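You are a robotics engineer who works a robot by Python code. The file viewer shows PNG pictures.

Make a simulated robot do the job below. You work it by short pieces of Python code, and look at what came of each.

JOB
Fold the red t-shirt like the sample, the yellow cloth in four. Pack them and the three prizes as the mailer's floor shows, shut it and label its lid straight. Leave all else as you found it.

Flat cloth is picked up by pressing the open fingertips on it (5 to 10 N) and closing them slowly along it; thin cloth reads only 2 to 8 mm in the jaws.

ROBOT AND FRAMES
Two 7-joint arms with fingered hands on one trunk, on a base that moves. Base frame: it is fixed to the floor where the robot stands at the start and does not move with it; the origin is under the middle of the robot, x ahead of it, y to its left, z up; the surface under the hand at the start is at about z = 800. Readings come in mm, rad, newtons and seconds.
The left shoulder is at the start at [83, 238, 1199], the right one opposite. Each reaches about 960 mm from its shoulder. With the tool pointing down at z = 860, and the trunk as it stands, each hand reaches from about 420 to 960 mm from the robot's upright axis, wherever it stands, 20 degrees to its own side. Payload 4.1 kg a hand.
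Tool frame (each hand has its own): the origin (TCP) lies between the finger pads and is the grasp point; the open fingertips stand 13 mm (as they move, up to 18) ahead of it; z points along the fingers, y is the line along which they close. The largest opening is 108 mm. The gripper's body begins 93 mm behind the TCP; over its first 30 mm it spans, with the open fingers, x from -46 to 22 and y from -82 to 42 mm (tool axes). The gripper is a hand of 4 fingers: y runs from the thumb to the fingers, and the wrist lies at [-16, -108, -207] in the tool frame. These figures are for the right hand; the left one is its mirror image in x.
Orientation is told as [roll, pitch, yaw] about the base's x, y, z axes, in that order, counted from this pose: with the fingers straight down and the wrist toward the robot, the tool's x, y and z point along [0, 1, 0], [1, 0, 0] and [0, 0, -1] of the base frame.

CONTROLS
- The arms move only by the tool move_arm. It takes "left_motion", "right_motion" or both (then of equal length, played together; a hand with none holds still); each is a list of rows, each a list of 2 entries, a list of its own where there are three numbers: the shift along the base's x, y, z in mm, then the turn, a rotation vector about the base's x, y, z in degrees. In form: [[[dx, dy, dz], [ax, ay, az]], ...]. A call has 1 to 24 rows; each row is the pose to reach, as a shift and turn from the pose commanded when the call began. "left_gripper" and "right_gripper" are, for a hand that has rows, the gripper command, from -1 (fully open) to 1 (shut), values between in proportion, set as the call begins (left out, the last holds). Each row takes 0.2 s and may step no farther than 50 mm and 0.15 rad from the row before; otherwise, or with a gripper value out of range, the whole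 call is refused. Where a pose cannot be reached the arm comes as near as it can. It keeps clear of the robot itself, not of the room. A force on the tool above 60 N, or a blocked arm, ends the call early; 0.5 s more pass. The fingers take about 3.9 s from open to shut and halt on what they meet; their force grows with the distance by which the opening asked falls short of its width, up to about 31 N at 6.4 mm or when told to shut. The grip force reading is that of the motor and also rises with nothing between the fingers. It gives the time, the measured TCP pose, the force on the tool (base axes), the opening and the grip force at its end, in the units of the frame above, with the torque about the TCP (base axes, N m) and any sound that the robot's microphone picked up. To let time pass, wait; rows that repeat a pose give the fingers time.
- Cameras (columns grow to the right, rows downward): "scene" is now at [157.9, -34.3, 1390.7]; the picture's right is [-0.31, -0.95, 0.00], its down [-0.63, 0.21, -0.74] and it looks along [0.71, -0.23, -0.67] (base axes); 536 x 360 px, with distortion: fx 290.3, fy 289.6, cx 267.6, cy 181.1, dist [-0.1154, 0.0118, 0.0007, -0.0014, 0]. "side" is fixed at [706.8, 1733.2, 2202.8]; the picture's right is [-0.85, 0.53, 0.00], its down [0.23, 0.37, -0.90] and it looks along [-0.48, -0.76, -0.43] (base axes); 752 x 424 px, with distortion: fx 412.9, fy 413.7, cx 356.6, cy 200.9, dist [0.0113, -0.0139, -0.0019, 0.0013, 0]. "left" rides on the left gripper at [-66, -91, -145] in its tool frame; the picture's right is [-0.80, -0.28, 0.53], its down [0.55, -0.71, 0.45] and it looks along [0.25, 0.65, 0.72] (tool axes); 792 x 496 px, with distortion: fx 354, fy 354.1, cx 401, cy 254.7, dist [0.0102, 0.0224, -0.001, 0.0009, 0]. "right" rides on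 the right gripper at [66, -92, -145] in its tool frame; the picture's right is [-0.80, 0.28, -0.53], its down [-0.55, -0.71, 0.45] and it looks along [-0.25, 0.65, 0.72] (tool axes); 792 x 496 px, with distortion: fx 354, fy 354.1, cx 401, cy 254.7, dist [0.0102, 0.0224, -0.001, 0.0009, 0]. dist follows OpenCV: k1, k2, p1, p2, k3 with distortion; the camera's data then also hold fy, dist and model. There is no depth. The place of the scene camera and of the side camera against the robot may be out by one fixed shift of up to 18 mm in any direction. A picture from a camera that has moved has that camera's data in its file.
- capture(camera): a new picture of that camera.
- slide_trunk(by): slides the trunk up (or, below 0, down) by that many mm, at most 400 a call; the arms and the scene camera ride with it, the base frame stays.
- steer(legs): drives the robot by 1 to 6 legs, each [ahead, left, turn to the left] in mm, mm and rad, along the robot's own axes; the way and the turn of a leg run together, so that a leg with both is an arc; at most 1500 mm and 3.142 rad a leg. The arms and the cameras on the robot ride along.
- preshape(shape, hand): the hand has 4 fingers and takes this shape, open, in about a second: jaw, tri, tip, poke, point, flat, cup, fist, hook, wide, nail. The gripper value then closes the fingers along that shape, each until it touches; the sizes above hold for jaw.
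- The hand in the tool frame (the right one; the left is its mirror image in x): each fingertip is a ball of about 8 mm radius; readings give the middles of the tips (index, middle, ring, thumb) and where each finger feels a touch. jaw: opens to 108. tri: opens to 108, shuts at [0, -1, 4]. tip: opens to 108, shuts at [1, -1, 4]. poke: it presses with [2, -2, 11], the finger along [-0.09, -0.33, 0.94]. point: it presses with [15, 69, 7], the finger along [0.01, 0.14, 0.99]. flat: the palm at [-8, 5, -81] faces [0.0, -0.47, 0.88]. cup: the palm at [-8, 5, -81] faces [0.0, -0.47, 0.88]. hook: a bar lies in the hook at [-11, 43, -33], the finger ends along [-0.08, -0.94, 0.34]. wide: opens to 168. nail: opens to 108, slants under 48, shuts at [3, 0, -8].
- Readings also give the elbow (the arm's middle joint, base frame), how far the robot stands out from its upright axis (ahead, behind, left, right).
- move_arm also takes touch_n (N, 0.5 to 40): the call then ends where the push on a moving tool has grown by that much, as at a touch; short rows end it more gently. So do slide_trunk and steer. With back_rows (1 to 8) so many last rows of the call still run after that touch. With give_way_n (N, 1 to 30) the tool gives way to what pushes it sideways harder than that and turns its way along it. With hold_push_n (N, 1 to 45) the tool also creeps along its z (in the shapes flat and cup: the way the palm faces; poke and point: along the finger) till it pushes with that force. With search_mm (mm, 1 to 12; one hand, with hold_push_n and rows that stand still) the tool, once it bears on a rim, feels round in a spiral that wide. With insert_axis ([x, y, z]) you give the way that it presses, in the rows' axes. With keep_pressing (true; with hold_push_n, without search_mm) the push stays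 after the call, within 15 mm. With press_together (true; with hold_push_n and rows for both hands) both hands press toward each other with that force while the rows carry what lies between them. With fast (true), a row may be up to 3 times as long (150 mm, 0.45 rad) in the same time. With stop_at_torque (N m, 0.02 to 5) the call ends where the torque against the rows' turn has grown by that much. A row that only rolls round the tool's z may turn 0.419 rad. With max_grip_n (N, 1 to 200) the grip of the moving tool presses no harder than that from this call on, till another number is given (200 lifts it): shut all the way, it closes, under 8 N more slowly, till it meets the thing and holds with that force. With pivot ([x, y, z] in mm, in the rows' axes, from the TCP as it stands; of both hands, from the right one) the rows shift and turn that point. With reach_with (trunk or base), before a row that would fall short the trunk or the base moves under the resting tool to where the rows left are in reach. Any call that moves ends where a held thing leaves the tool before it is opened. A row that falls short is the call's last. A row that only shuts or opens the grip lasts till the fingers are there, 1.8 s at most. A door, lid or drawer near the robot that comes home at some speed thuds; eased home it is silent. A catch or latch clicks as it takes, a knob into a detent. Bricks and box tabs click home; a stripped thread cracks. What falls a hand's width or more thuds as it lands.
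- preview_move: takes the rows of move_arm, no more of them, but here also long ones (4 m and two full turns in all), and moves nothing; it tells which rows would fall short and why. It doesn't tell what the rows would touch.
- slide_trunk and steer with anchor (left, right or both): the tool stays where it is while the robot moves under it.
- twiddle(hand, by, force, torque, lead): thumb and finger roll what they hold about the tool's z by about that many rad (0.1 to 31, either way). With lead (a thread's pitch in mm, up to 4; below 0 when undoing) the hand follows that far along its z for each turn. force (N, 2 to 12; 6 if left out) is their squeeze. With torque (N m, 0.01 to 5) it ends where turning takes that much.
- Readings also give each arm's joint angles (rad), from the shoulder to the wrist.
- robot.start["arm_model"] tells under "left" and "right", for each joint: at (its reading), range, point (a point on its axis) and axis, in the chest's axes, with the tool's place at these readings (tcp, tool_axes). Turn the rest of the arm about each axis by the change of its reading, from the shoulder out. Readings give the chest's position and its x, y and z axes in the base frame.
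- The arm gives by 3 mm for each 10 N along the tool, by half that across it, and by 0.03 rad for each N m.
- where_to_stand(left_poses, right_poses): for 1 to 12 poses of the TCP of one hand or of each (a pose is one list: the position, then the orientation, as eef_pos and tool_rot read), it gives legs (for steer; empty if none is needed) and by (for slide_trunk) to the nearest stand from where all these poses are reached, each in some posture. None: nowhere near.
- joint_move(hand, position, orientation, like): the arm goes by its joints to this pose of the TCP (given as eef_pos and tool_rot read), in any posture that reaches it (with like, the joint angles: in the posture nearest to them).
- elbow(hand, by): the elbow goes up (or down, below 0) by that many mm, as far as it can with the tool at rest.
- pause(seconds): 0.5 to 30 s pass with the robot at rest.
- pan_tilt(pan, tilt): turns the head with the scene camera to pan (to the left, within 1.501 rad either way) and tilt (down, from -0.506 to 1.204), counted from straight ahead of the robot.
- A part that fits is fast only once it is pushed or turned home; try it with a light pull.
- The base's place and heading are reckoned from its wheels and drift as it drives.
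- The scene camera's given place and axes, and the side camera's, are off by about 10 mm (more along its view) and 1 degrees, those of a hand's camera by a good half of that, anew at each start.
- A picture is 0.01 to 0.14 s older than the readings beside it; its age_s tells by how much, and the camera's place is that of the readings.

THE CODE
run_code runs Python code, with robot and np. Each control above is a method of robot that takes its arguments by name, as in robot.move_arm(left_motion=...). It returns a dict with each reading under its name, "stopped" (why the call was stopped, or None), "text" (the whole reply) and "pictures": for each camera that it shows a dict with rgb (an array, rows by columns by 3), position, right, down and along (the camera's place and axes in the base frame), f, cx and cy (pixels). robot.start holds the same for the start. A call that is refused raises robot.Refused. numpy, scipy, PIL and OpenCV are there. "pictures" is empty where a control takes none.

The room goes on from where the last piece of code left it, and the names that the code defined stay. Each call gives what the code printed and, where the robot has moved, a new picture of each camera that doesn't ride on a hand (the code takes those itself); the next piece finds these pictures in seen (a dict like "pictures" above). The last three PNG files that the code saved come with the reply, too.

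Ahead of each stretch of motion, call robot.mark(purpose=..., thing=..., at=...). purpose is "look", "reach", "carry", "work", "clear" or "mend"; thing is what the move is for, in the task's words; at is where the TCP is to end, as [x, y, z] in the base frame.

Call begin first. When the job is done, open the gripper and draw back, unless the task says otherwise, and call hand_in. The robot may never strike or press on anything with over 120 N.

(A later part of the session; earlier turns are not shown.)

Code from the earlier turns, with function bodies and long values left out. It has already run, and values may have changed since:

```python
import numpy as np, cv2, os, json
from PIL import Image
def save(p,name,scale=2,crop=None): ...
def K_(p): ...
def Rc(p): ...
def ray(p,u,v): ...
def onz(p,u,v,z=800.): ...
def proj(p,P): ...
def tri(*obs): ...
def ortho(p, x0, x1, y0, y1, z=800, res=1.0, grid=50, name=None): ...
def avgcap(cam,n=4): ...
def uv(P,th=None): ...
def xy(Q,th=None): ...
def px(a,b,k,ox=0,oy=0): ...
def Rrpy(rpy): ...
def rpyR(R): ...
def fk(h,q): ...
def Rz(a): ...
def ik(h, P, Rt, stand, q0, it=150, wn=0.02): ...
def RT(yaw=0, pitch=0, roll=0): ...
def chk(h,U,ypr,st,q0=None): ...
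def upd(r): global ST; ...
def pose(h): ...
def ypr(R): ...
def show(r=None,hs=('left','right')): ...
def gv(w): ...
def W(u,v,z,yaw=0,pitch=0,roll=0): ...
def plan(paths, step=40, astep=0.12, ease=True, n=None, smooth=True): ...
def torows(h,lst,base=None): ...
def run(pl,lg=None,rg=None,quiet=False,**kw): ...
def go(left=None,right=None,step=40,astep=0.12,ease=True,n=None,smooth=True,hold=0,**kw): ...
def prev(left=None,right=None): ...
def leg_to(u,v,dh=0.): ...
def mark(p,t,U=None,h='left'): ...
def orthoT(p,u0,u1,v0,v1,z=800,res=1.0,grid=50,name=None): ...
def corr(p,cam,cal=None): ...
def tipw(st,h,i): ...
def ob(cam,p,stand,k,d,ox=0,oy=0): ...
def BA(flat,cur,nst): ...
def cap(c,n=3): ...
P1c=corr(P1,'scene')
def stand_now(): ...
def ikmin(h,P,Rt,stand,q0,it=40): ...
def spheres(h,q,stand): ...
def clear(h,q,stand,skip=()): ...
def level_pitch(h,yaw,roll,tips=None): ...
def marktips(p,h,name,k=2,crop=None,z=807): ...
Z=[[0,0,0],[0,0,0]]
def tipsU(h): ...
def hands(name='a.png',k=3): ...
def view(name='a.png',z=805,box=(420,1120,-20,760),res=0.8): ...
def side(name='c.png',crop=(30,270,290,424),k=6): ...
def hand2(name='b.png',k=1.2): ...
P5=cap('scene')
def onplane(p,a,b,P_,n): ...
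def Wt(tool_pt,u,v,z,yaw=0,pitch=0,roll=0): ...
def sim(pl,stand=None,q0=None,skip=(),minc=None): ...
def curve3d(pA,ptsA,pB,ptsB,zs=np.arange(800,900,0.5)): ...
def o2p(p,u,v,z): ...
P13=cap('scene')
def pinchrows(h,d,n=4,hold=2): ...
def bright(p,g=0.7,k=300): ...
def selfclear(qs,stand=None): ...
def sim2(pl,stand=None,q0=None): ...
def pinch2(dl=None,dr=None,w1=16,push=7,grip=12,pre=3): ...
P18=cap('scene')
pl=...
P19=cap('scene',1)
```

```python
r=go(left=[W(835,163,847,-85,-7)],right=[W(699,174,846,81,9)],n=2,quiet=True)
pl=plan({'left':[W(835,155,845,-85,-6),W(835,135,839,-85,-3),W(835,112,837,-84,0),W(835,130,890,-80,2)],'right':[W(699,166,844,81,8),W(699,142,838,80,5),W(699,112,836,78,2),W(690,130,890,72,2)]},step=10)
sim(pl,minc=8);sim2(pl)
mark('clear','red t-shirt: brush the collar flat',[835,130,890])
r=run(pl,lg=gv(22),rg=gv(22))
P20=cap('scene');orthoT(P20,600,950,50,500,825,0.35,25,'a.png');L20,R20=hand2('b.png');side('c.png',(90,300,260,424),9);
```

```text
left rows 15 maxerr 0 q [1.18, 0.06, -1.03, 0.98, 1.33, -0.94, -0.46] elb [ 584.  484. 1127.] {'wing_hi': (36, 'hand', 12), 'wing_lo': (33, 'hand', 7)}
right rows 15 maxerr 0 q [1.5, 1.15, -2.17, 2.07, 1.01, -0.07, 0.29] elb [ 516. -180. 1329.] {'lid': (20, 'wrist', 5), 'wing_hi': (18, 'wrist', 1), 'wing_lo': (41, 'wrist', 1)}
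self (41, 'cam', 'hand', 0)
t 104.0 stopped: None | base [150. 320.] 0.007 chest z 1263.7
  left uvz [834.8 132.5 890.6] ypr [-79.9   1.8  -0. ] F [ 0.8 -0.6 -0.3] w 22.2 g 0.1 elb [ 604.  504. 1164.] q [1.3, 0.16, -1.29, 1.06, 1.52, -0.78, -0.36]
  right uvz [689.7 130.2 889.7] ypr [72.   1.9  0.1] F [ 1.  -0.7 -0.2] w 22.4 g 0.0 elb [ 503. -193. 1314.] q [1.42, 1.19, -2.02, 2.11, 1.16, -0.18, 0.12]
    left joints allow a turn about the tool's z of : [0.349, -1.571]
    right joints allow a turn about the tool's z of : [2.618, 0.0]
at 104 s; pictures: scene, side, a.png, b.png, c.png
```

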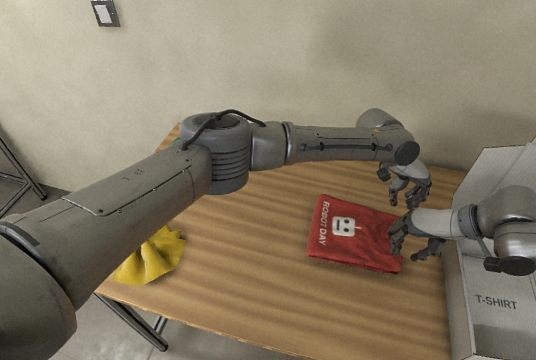

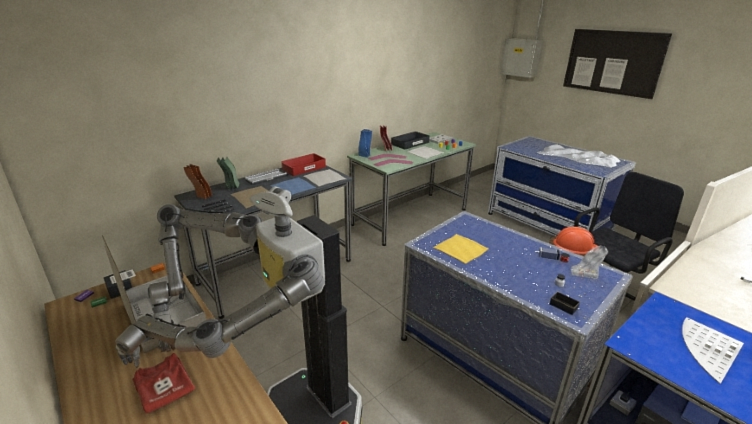

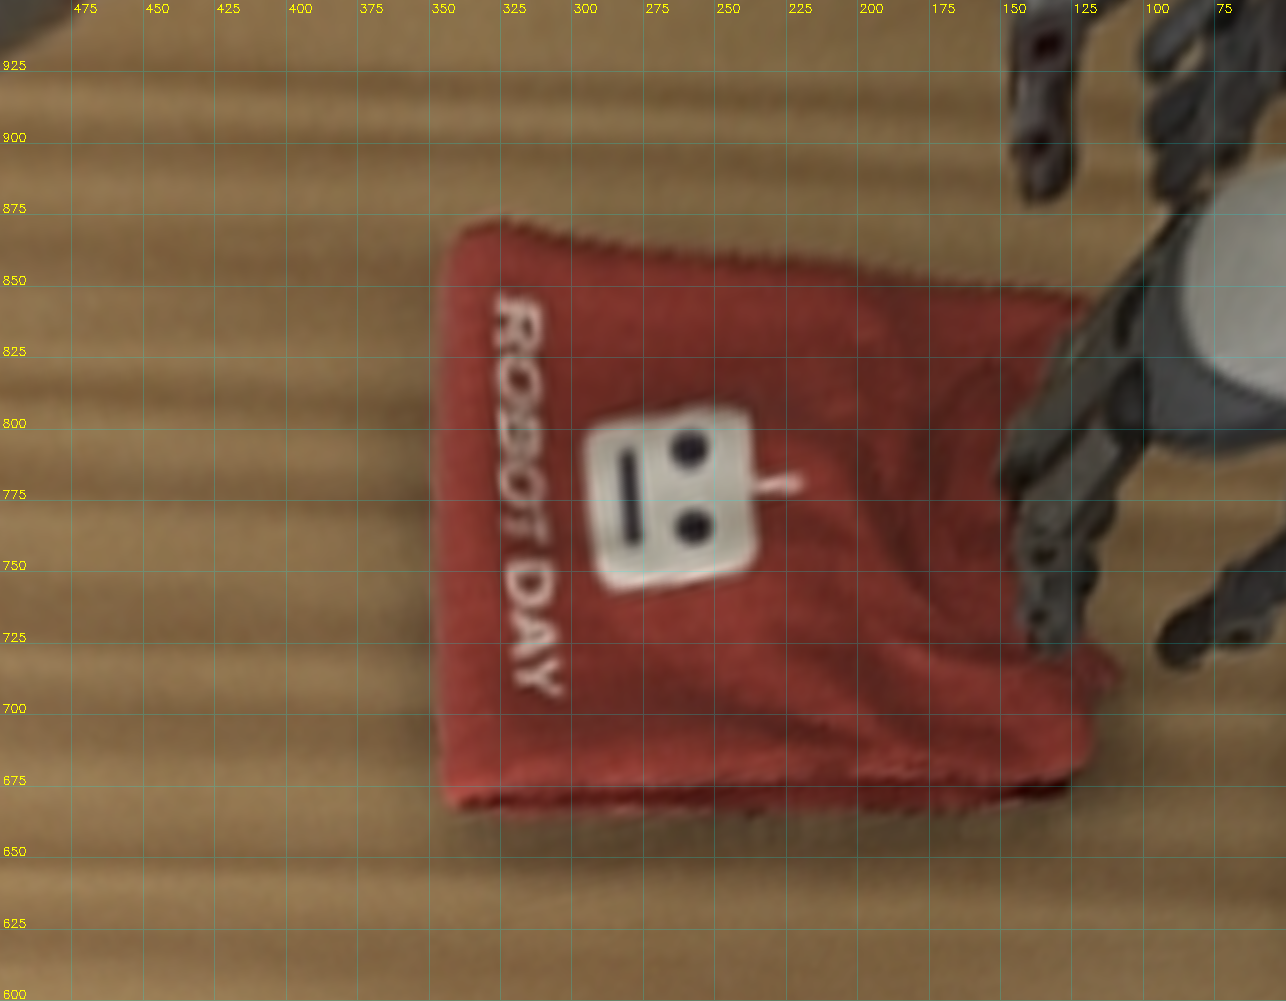

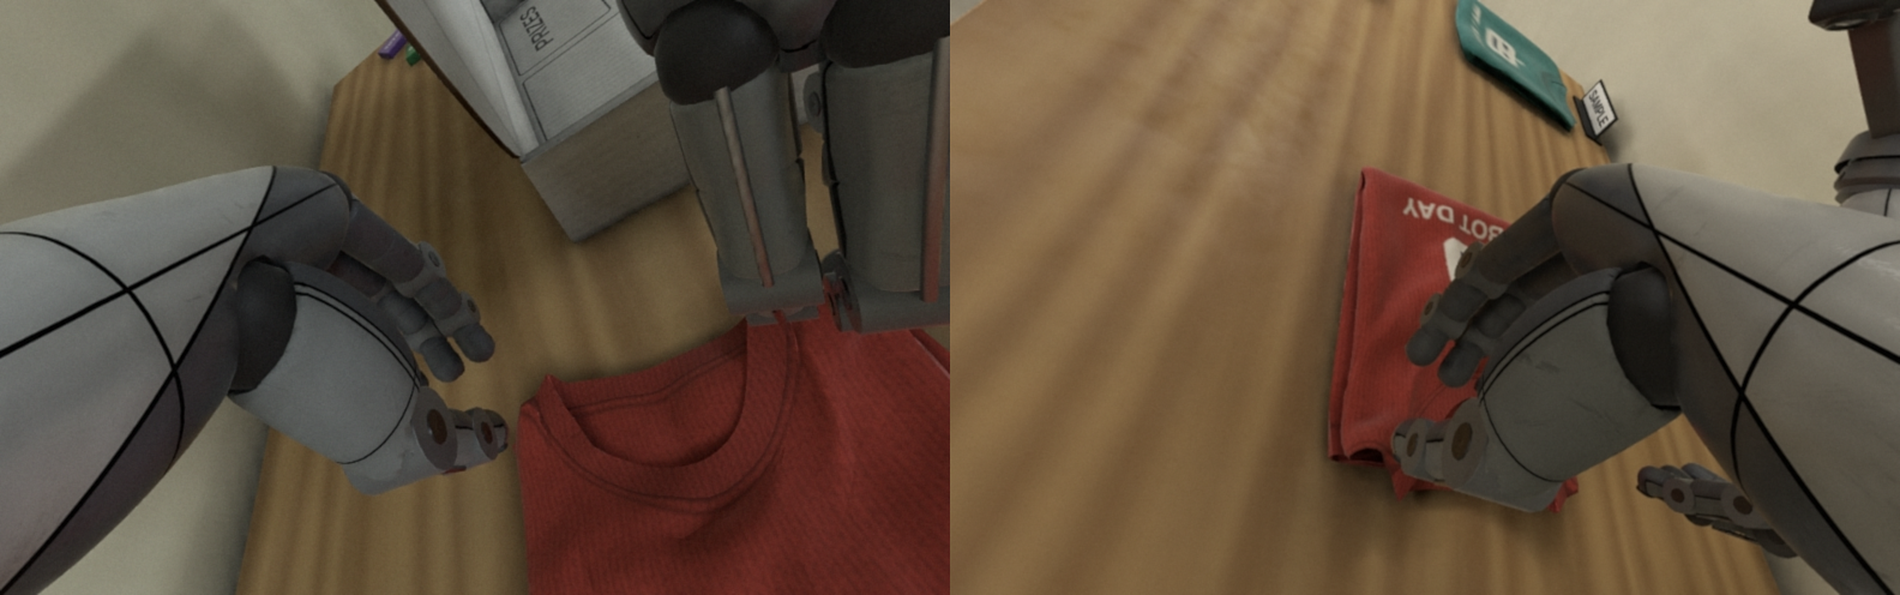

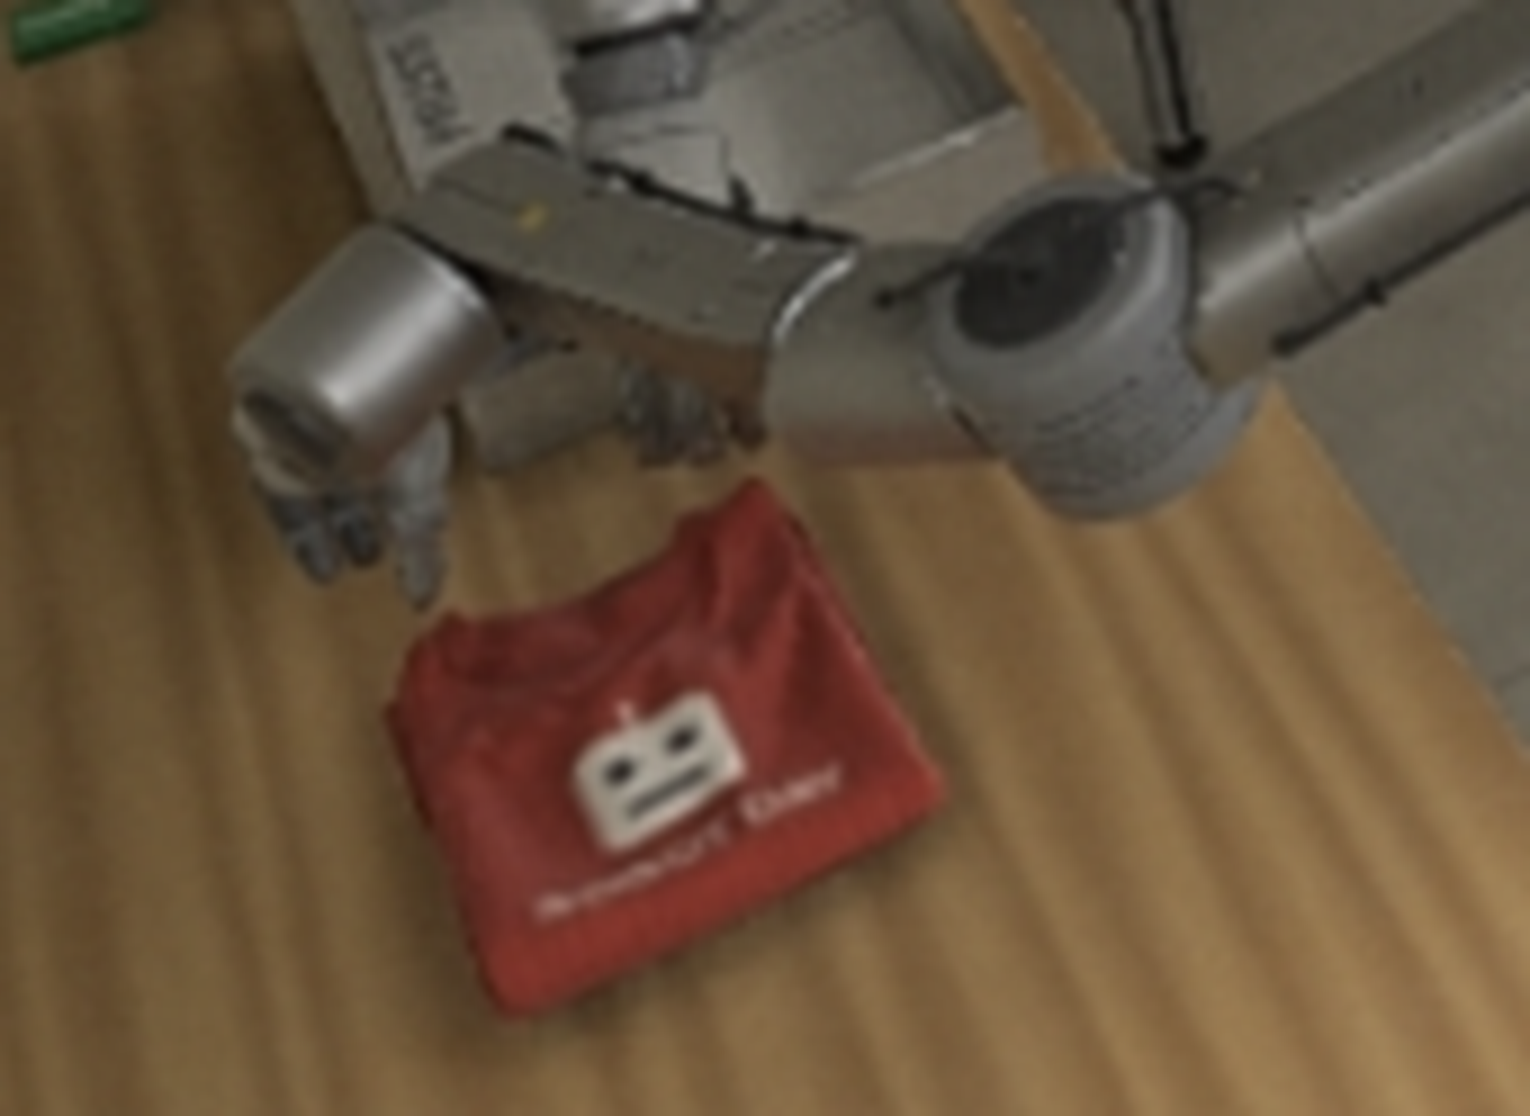

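```python
pl=plan({'left':[W(790,330,935,-45,4),W(690,590,940,-10,8)],'right':[W(685,130,925,35,5),W(690,135,940,10,8)]},step=44,astep=0.125)
sim(pl,minc=10);sim2(pl)
mark('reach','yellow cloth',[620,860,940])
r=run(pl,lg=gv(44),rg=gv(44))
r=upd(robot.steer(legs=[leg_to(85,590)]));show(r)
r=upd(robot.pan_tilt(pan=0.05,tilt=0.98))
P21=cap('scene',4);save(P21,'a.png',3);L21,R21=hand2('b.png');orthoT(P21,430,900,350,930,803,0.4,25,'c.png');
```

```text
left rows 14 maxerr 0 q [0.54, 1.27, -1.06, 2.33, 0.27, -1.03, 1.3] elb [ 364.  905. 1169.] {'wing_hi': (53, 'hand', 0)}
right rows 14 maxerr 0 q [0.76, 1.12, -1.29, 2.36, 0.2, -1.23, 1.46] elb [ 441. -222. 1155.] {'lid': (53, 'wrist', 0), 'wing_hi': (52, 'wrist', 0)}
self (54, 'cam', 'hand', 0)
t 107.8 stopped: None | base [150. 320.] 0.009 chest z 1265.4
  left uvz [689.2 590.3 939.5] ypr [-9.9  8.2 -0.1] F [2.  0.3 0.9] w 42.4 g 0.0 elb [ 360.  907. 1164.] q [0.51, 1.26, -1.03, 2.35, 0.25, -1.04, 1.3]
  right uvz [689.8 135.9 940.2] ypr [10.1  8.  -0.3] F [ 0.5 -1.  -0.2] w 42.4 g 0.0 elb [ 440. -221. 1157.] q [0.76, 1.12, -1.3, 2.38, 0.19, -1.24, 1.47]
    left joints allow a turn about the tool's z of : [0.873, -1.047]
    right joints allow a turn about the tool's z of : [0.873, -1.222]
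t 109.8 stopped: None | base [ 89. 588.] 0.006 chest z 1265.4
  left uvz [626.6 852.3 939.8] ypr [-10.3   8.2   0. ] F [ 0.3 -0.6  1.3] w 42.4 g 0.0 elb [ 299. 1172. 1164.] q [0.51, 1.26, -1.03, 2.35, 0.25, -1.04, 1.3]
  right uvz [626.  397.7 938.8] ypr [10.   7.9 -0.2] F [ 0.9 -0.1  0.5] w 42.4 g 0.1 elb [ 373.   44. 1158.] q [0.76, 1.12, -1.3, 2.37, 0.19, -1.24, 1.47]
at 111 s; pictures: scene, side, a.png, b.png, c.png
```

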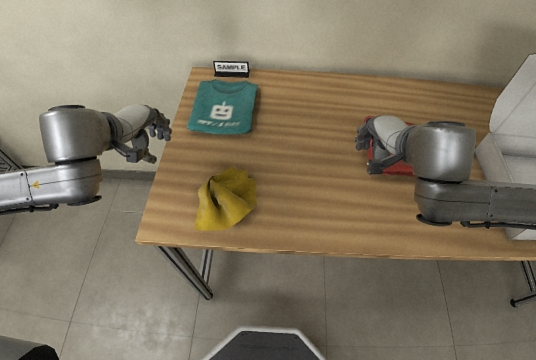

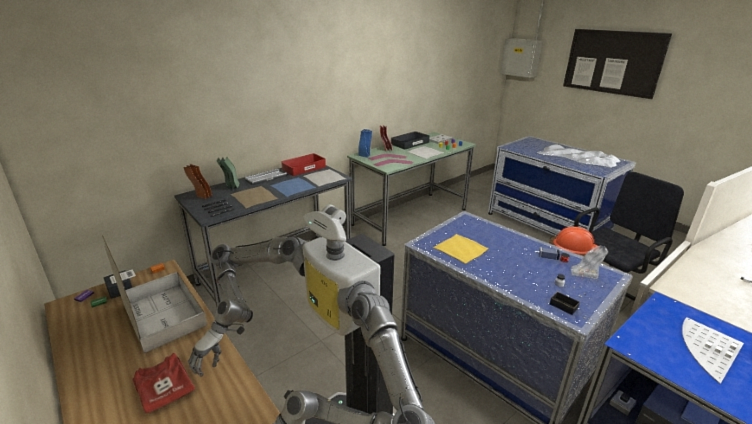

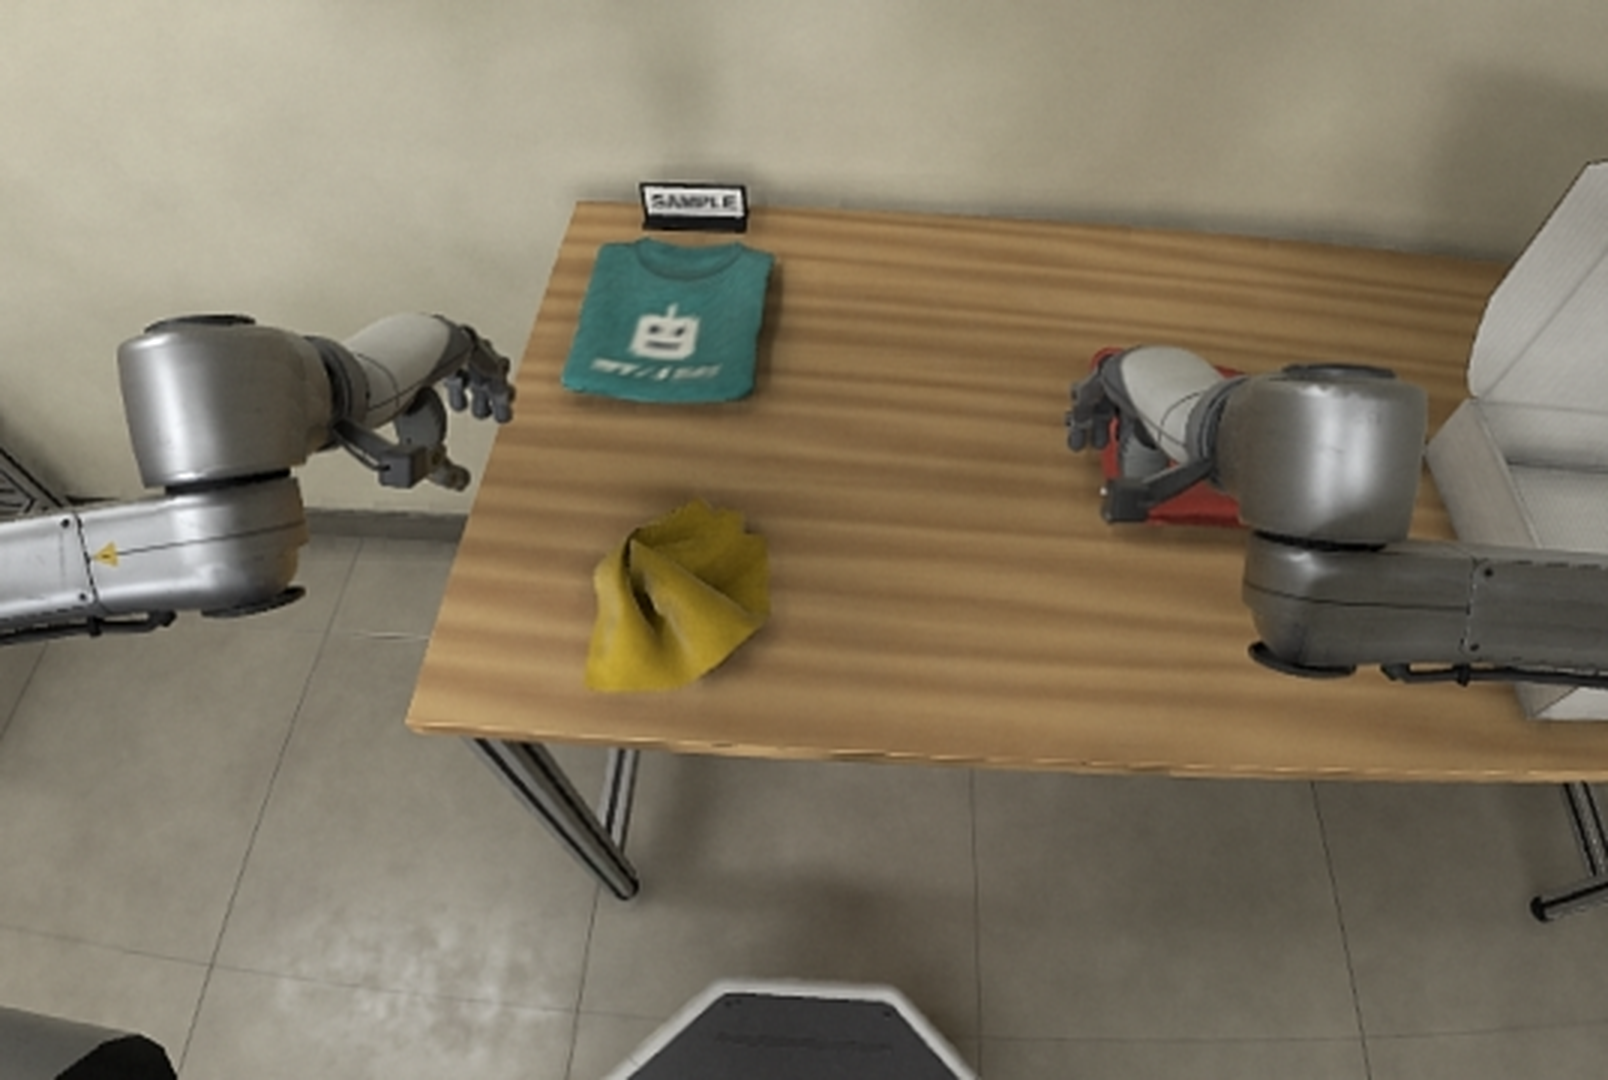

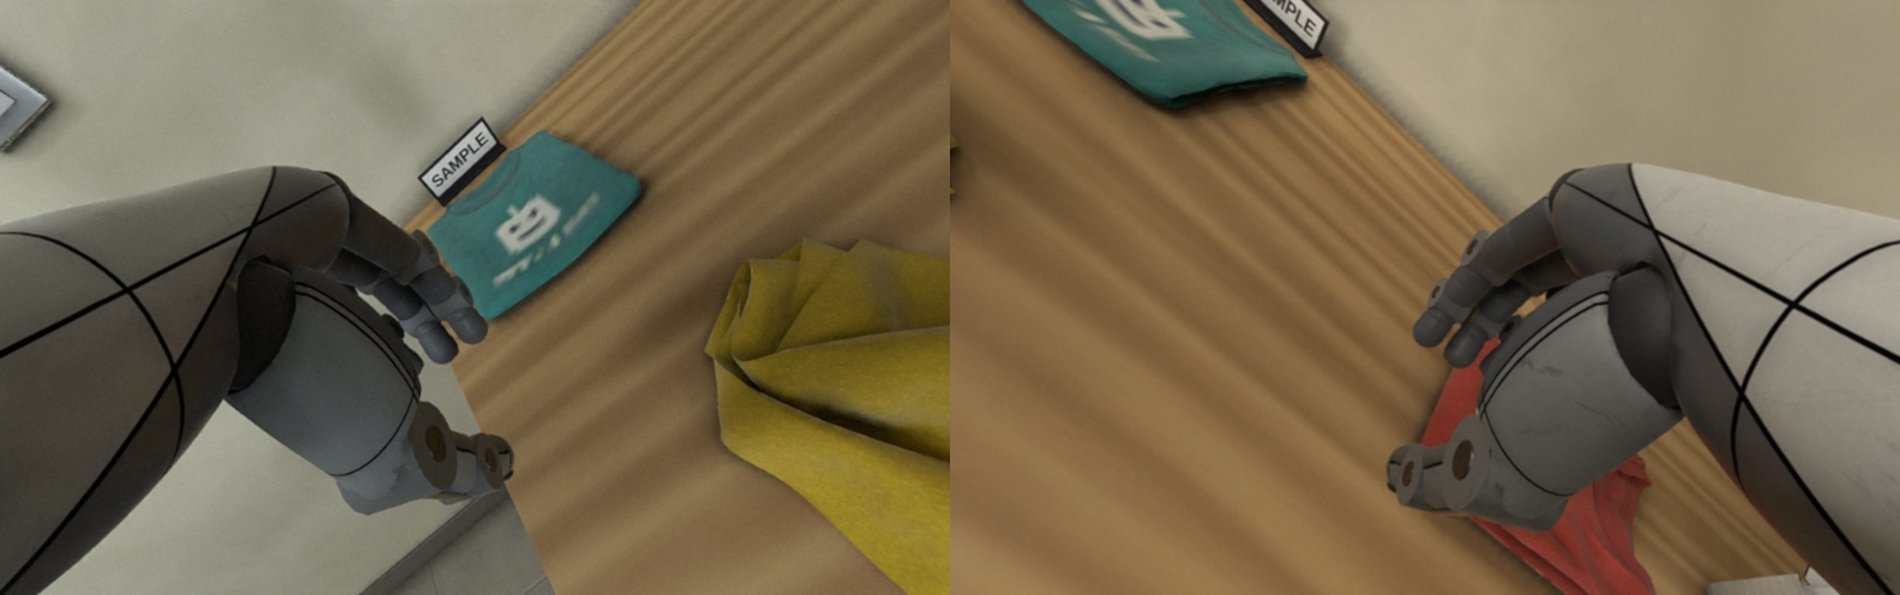

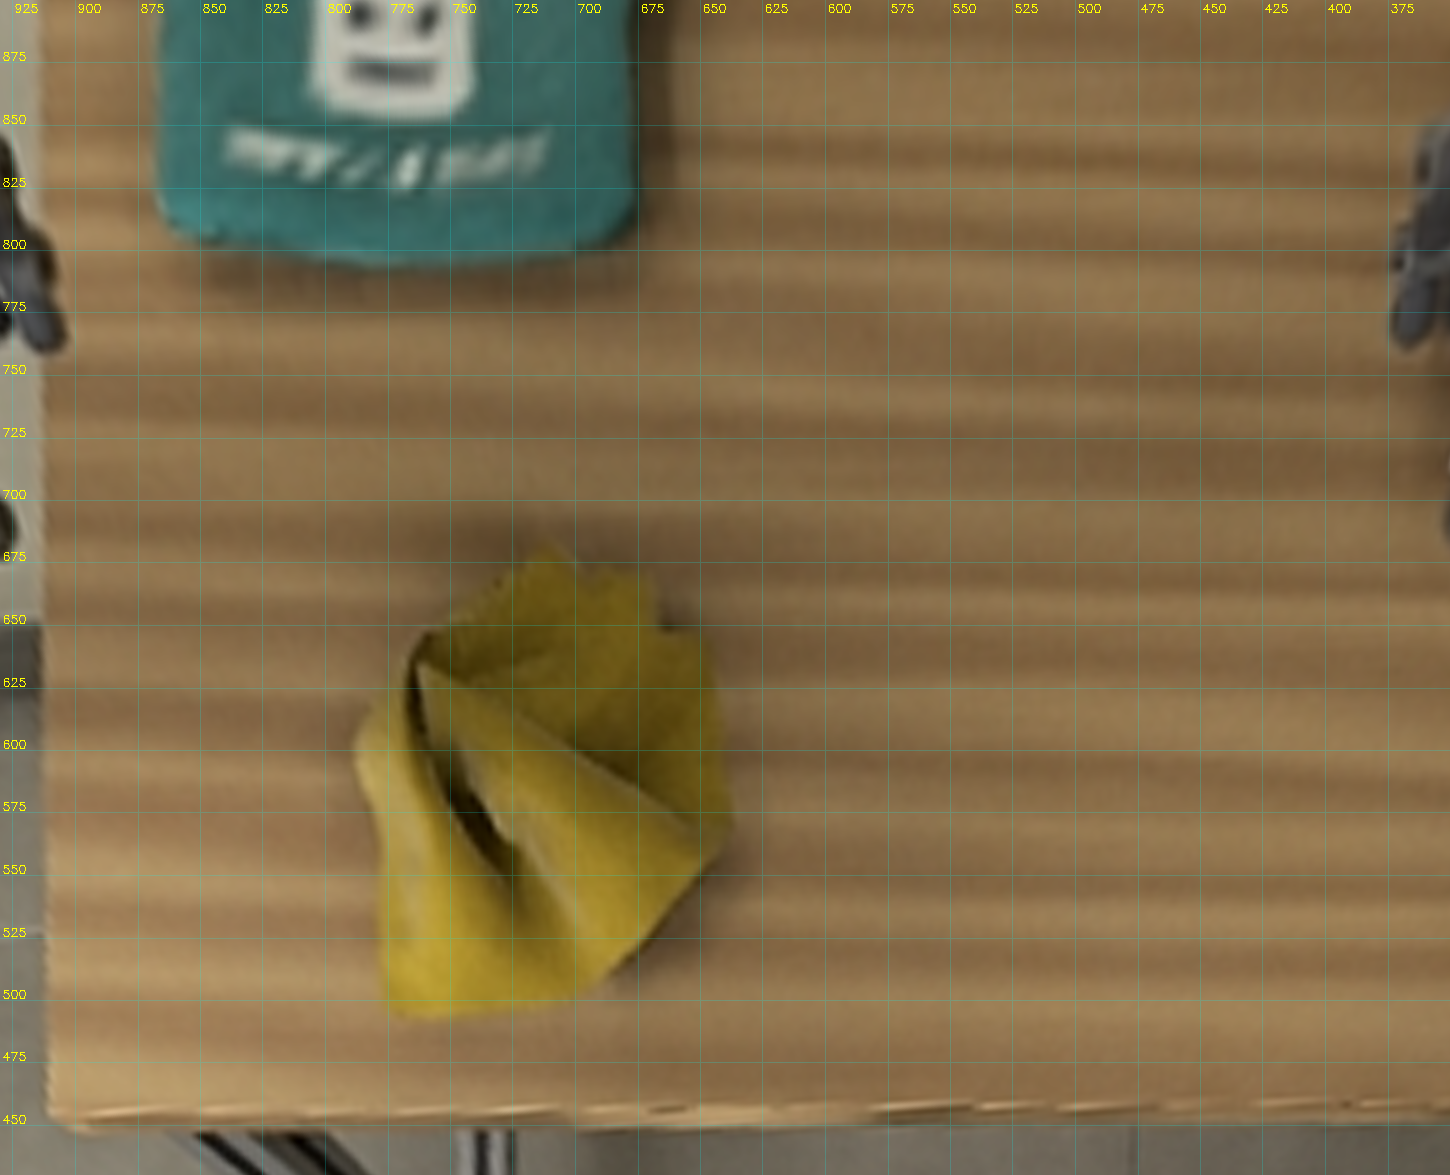

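```python
def cropat(p,U,half,k,g=0.8):
    c=proj(p,xy(U))[0]; x0=int(max(0,c[0]-half));y0=int(max(0,c[1]-half))
    a=np.zeros((2*half,2*half,3),np.uint8); b=bright(p,g,290)[y0:y0+2*half,x0:x0+2*half]; a[:b.shape[0],:b.shape[1]]=b
    return cv2.resize(a,(k,k),interpolation=cv2.INTER_CUBIC)
U=[585,715,820]
Image.fromarray(np.hstack([cropat(P21,U,42,800),cropat(P13,U,42,800)])).save('a.png')
save(bright(L21,0.8,290),'b.png',4,(520,150,792,496))
Image.fromarray(np.hstack([cropat(P1c,U,36,800),cropat(P5,U,46,800)])).save('c.png')
```

```text
at 111 s; pictures: a.png, b.png, c.png
```

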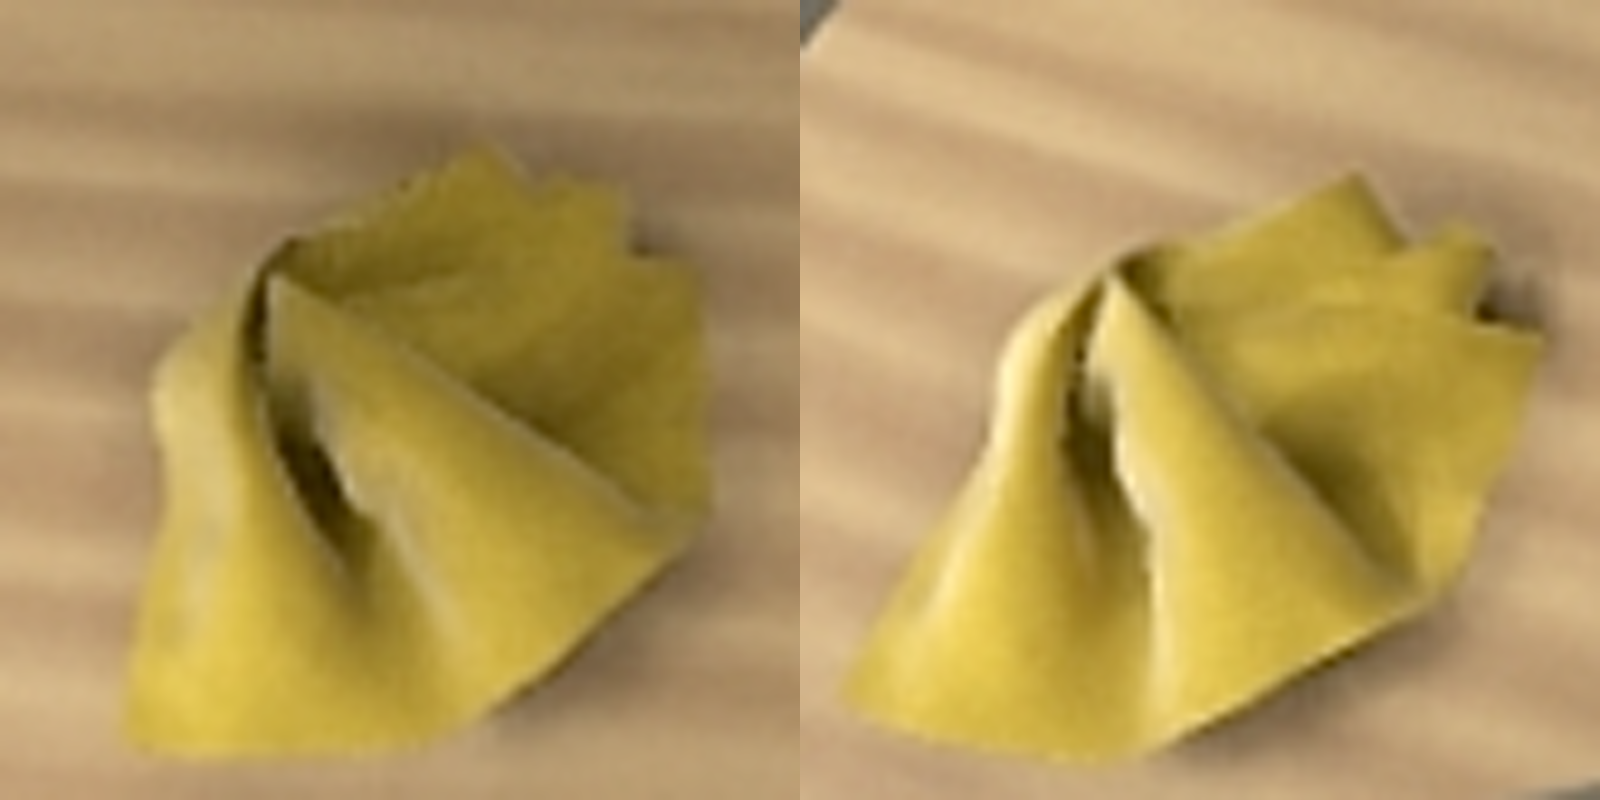

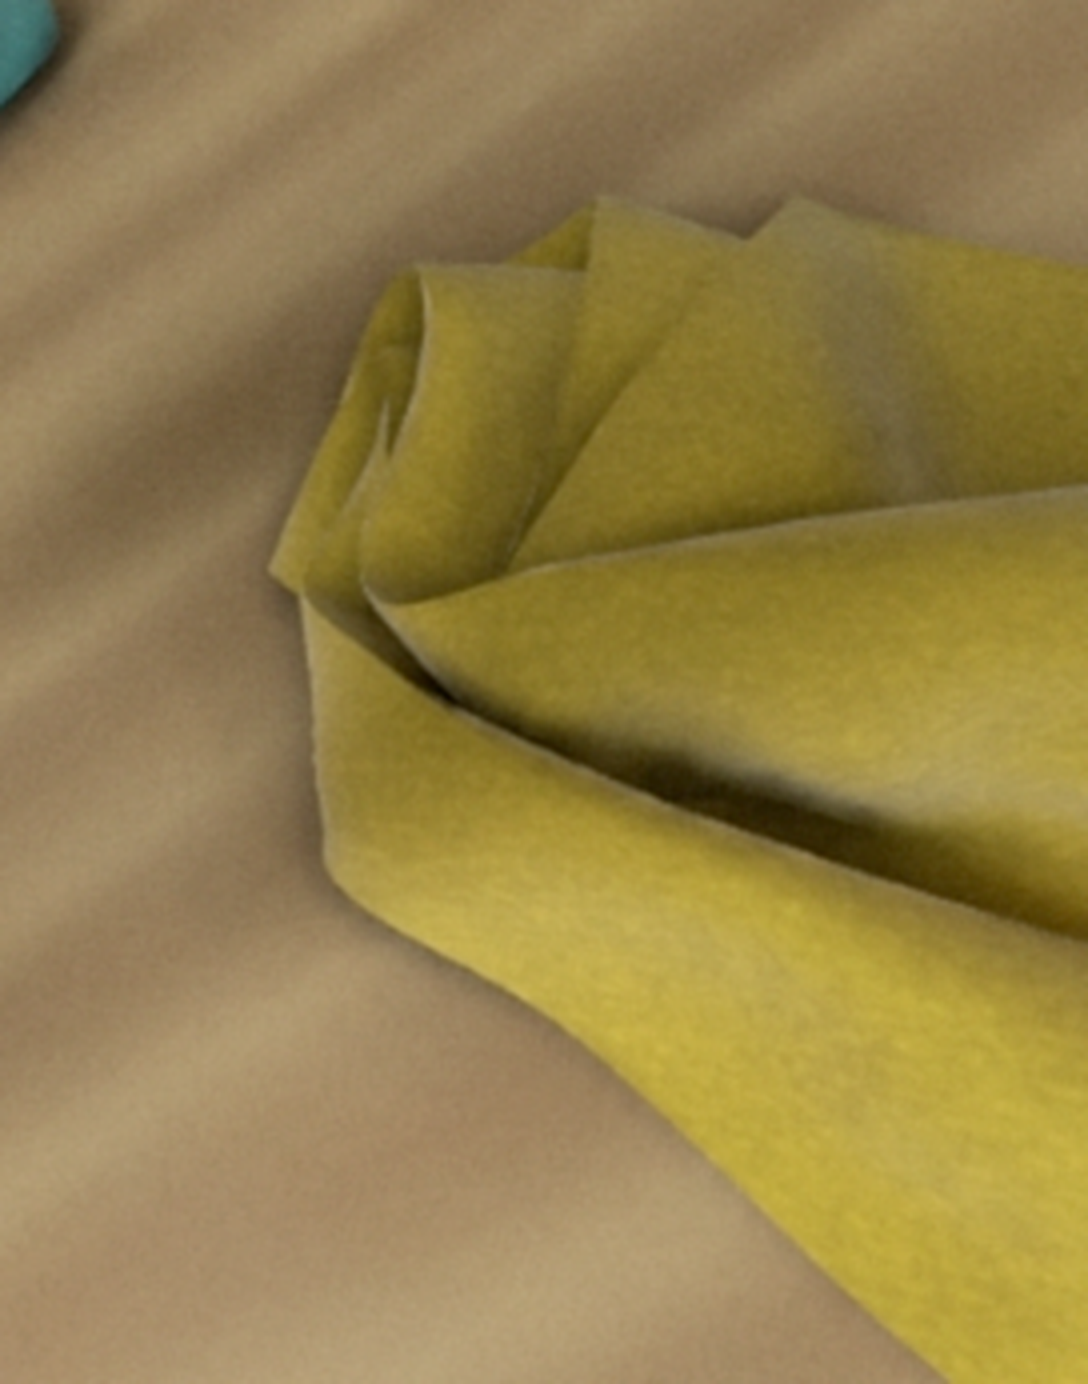

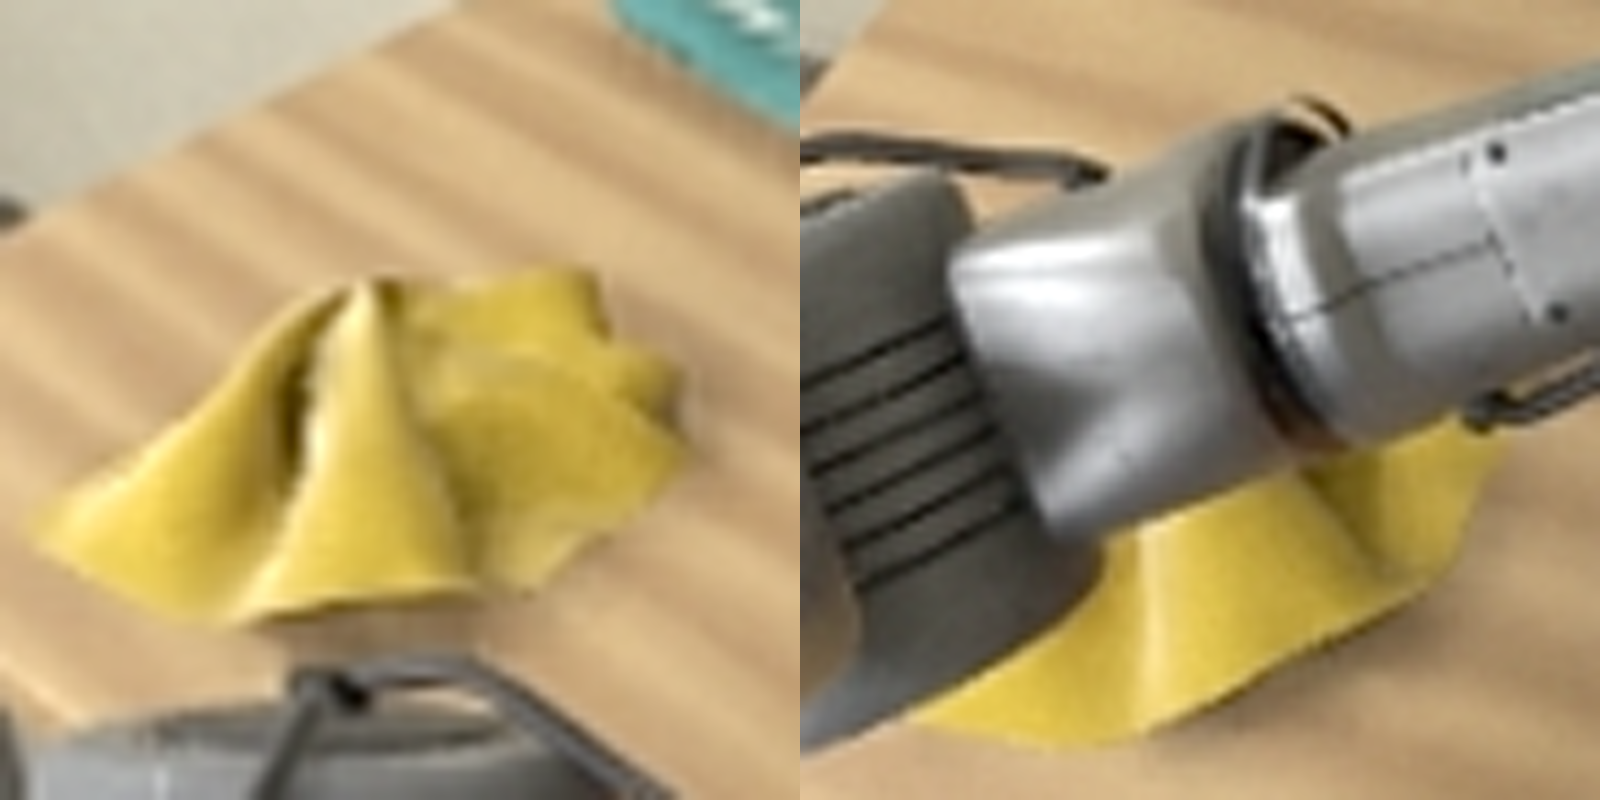

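```python
pl=plan({'left':[W(560,815,915,-12,5),W(515,775,880,-15,2)],'right':[W(620,500,915,45,5),W(630,600,880,75,2)]},step=30)
sim(pl,minc=10);sim2(pl)
mark('reach','yellow cloth: two neighbouring corners',[520,762,816])
r=run(pl)
L22=cap('left');R22=cap('right');save(bright(L22,0.8,290),'a.png',2);save(bright(R22,0.8,290),'b.png',2)
Image.fromarray(np.hstack([orthoT(p,460,720,600,820,804,0.25,25) for p in (L22,R22)])).save('c.png')
```

```text
left rows 11 maxerr 3 q [0.42, 1.07, -1.23, 2.48, 0.05, -1.29, 1.3] elb [ 296. 1140. 1087.] {}
right rows 11 maxerr 0 q [1.25, 0.77, -1.7, 1.97, 0.89, -0.49, 0.47] elb [ 518.  183. 1213.] {}
self (130, 'hand', 'hand', 10)
t 114.1 stopped: None | base [ 89. 588.] 0.006 chest z 1265.3
  left uvz [515.9 775.1 880.1] ypr [-15.    2.2   0.1] F [1.1 2.  2.2] w 42.4 g 0.0 elb [ 291. 1139. 1082.] q [0.4, 1.06, -1.21, 2.49, 0.04, -1.3, 1.29]
  right uvz [630.6 600.3 880.5] ypr [75.1  2.1  0.2] F [-0.  -1.2  1.3] w 42.4 g 0.1 elb [ 516.  181. 1215.] q [1.26, 0.77, -1.7, 1.98, 0.88, -0.49, 0.48]
    left joints allow a turn about the tool's z of : [1.396, -0.698]
    right joints allow a turn about the tool's z of : [2.443, -0.175]
at 114 s; pictures: scene, side, a.png, b.png, c.png
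```

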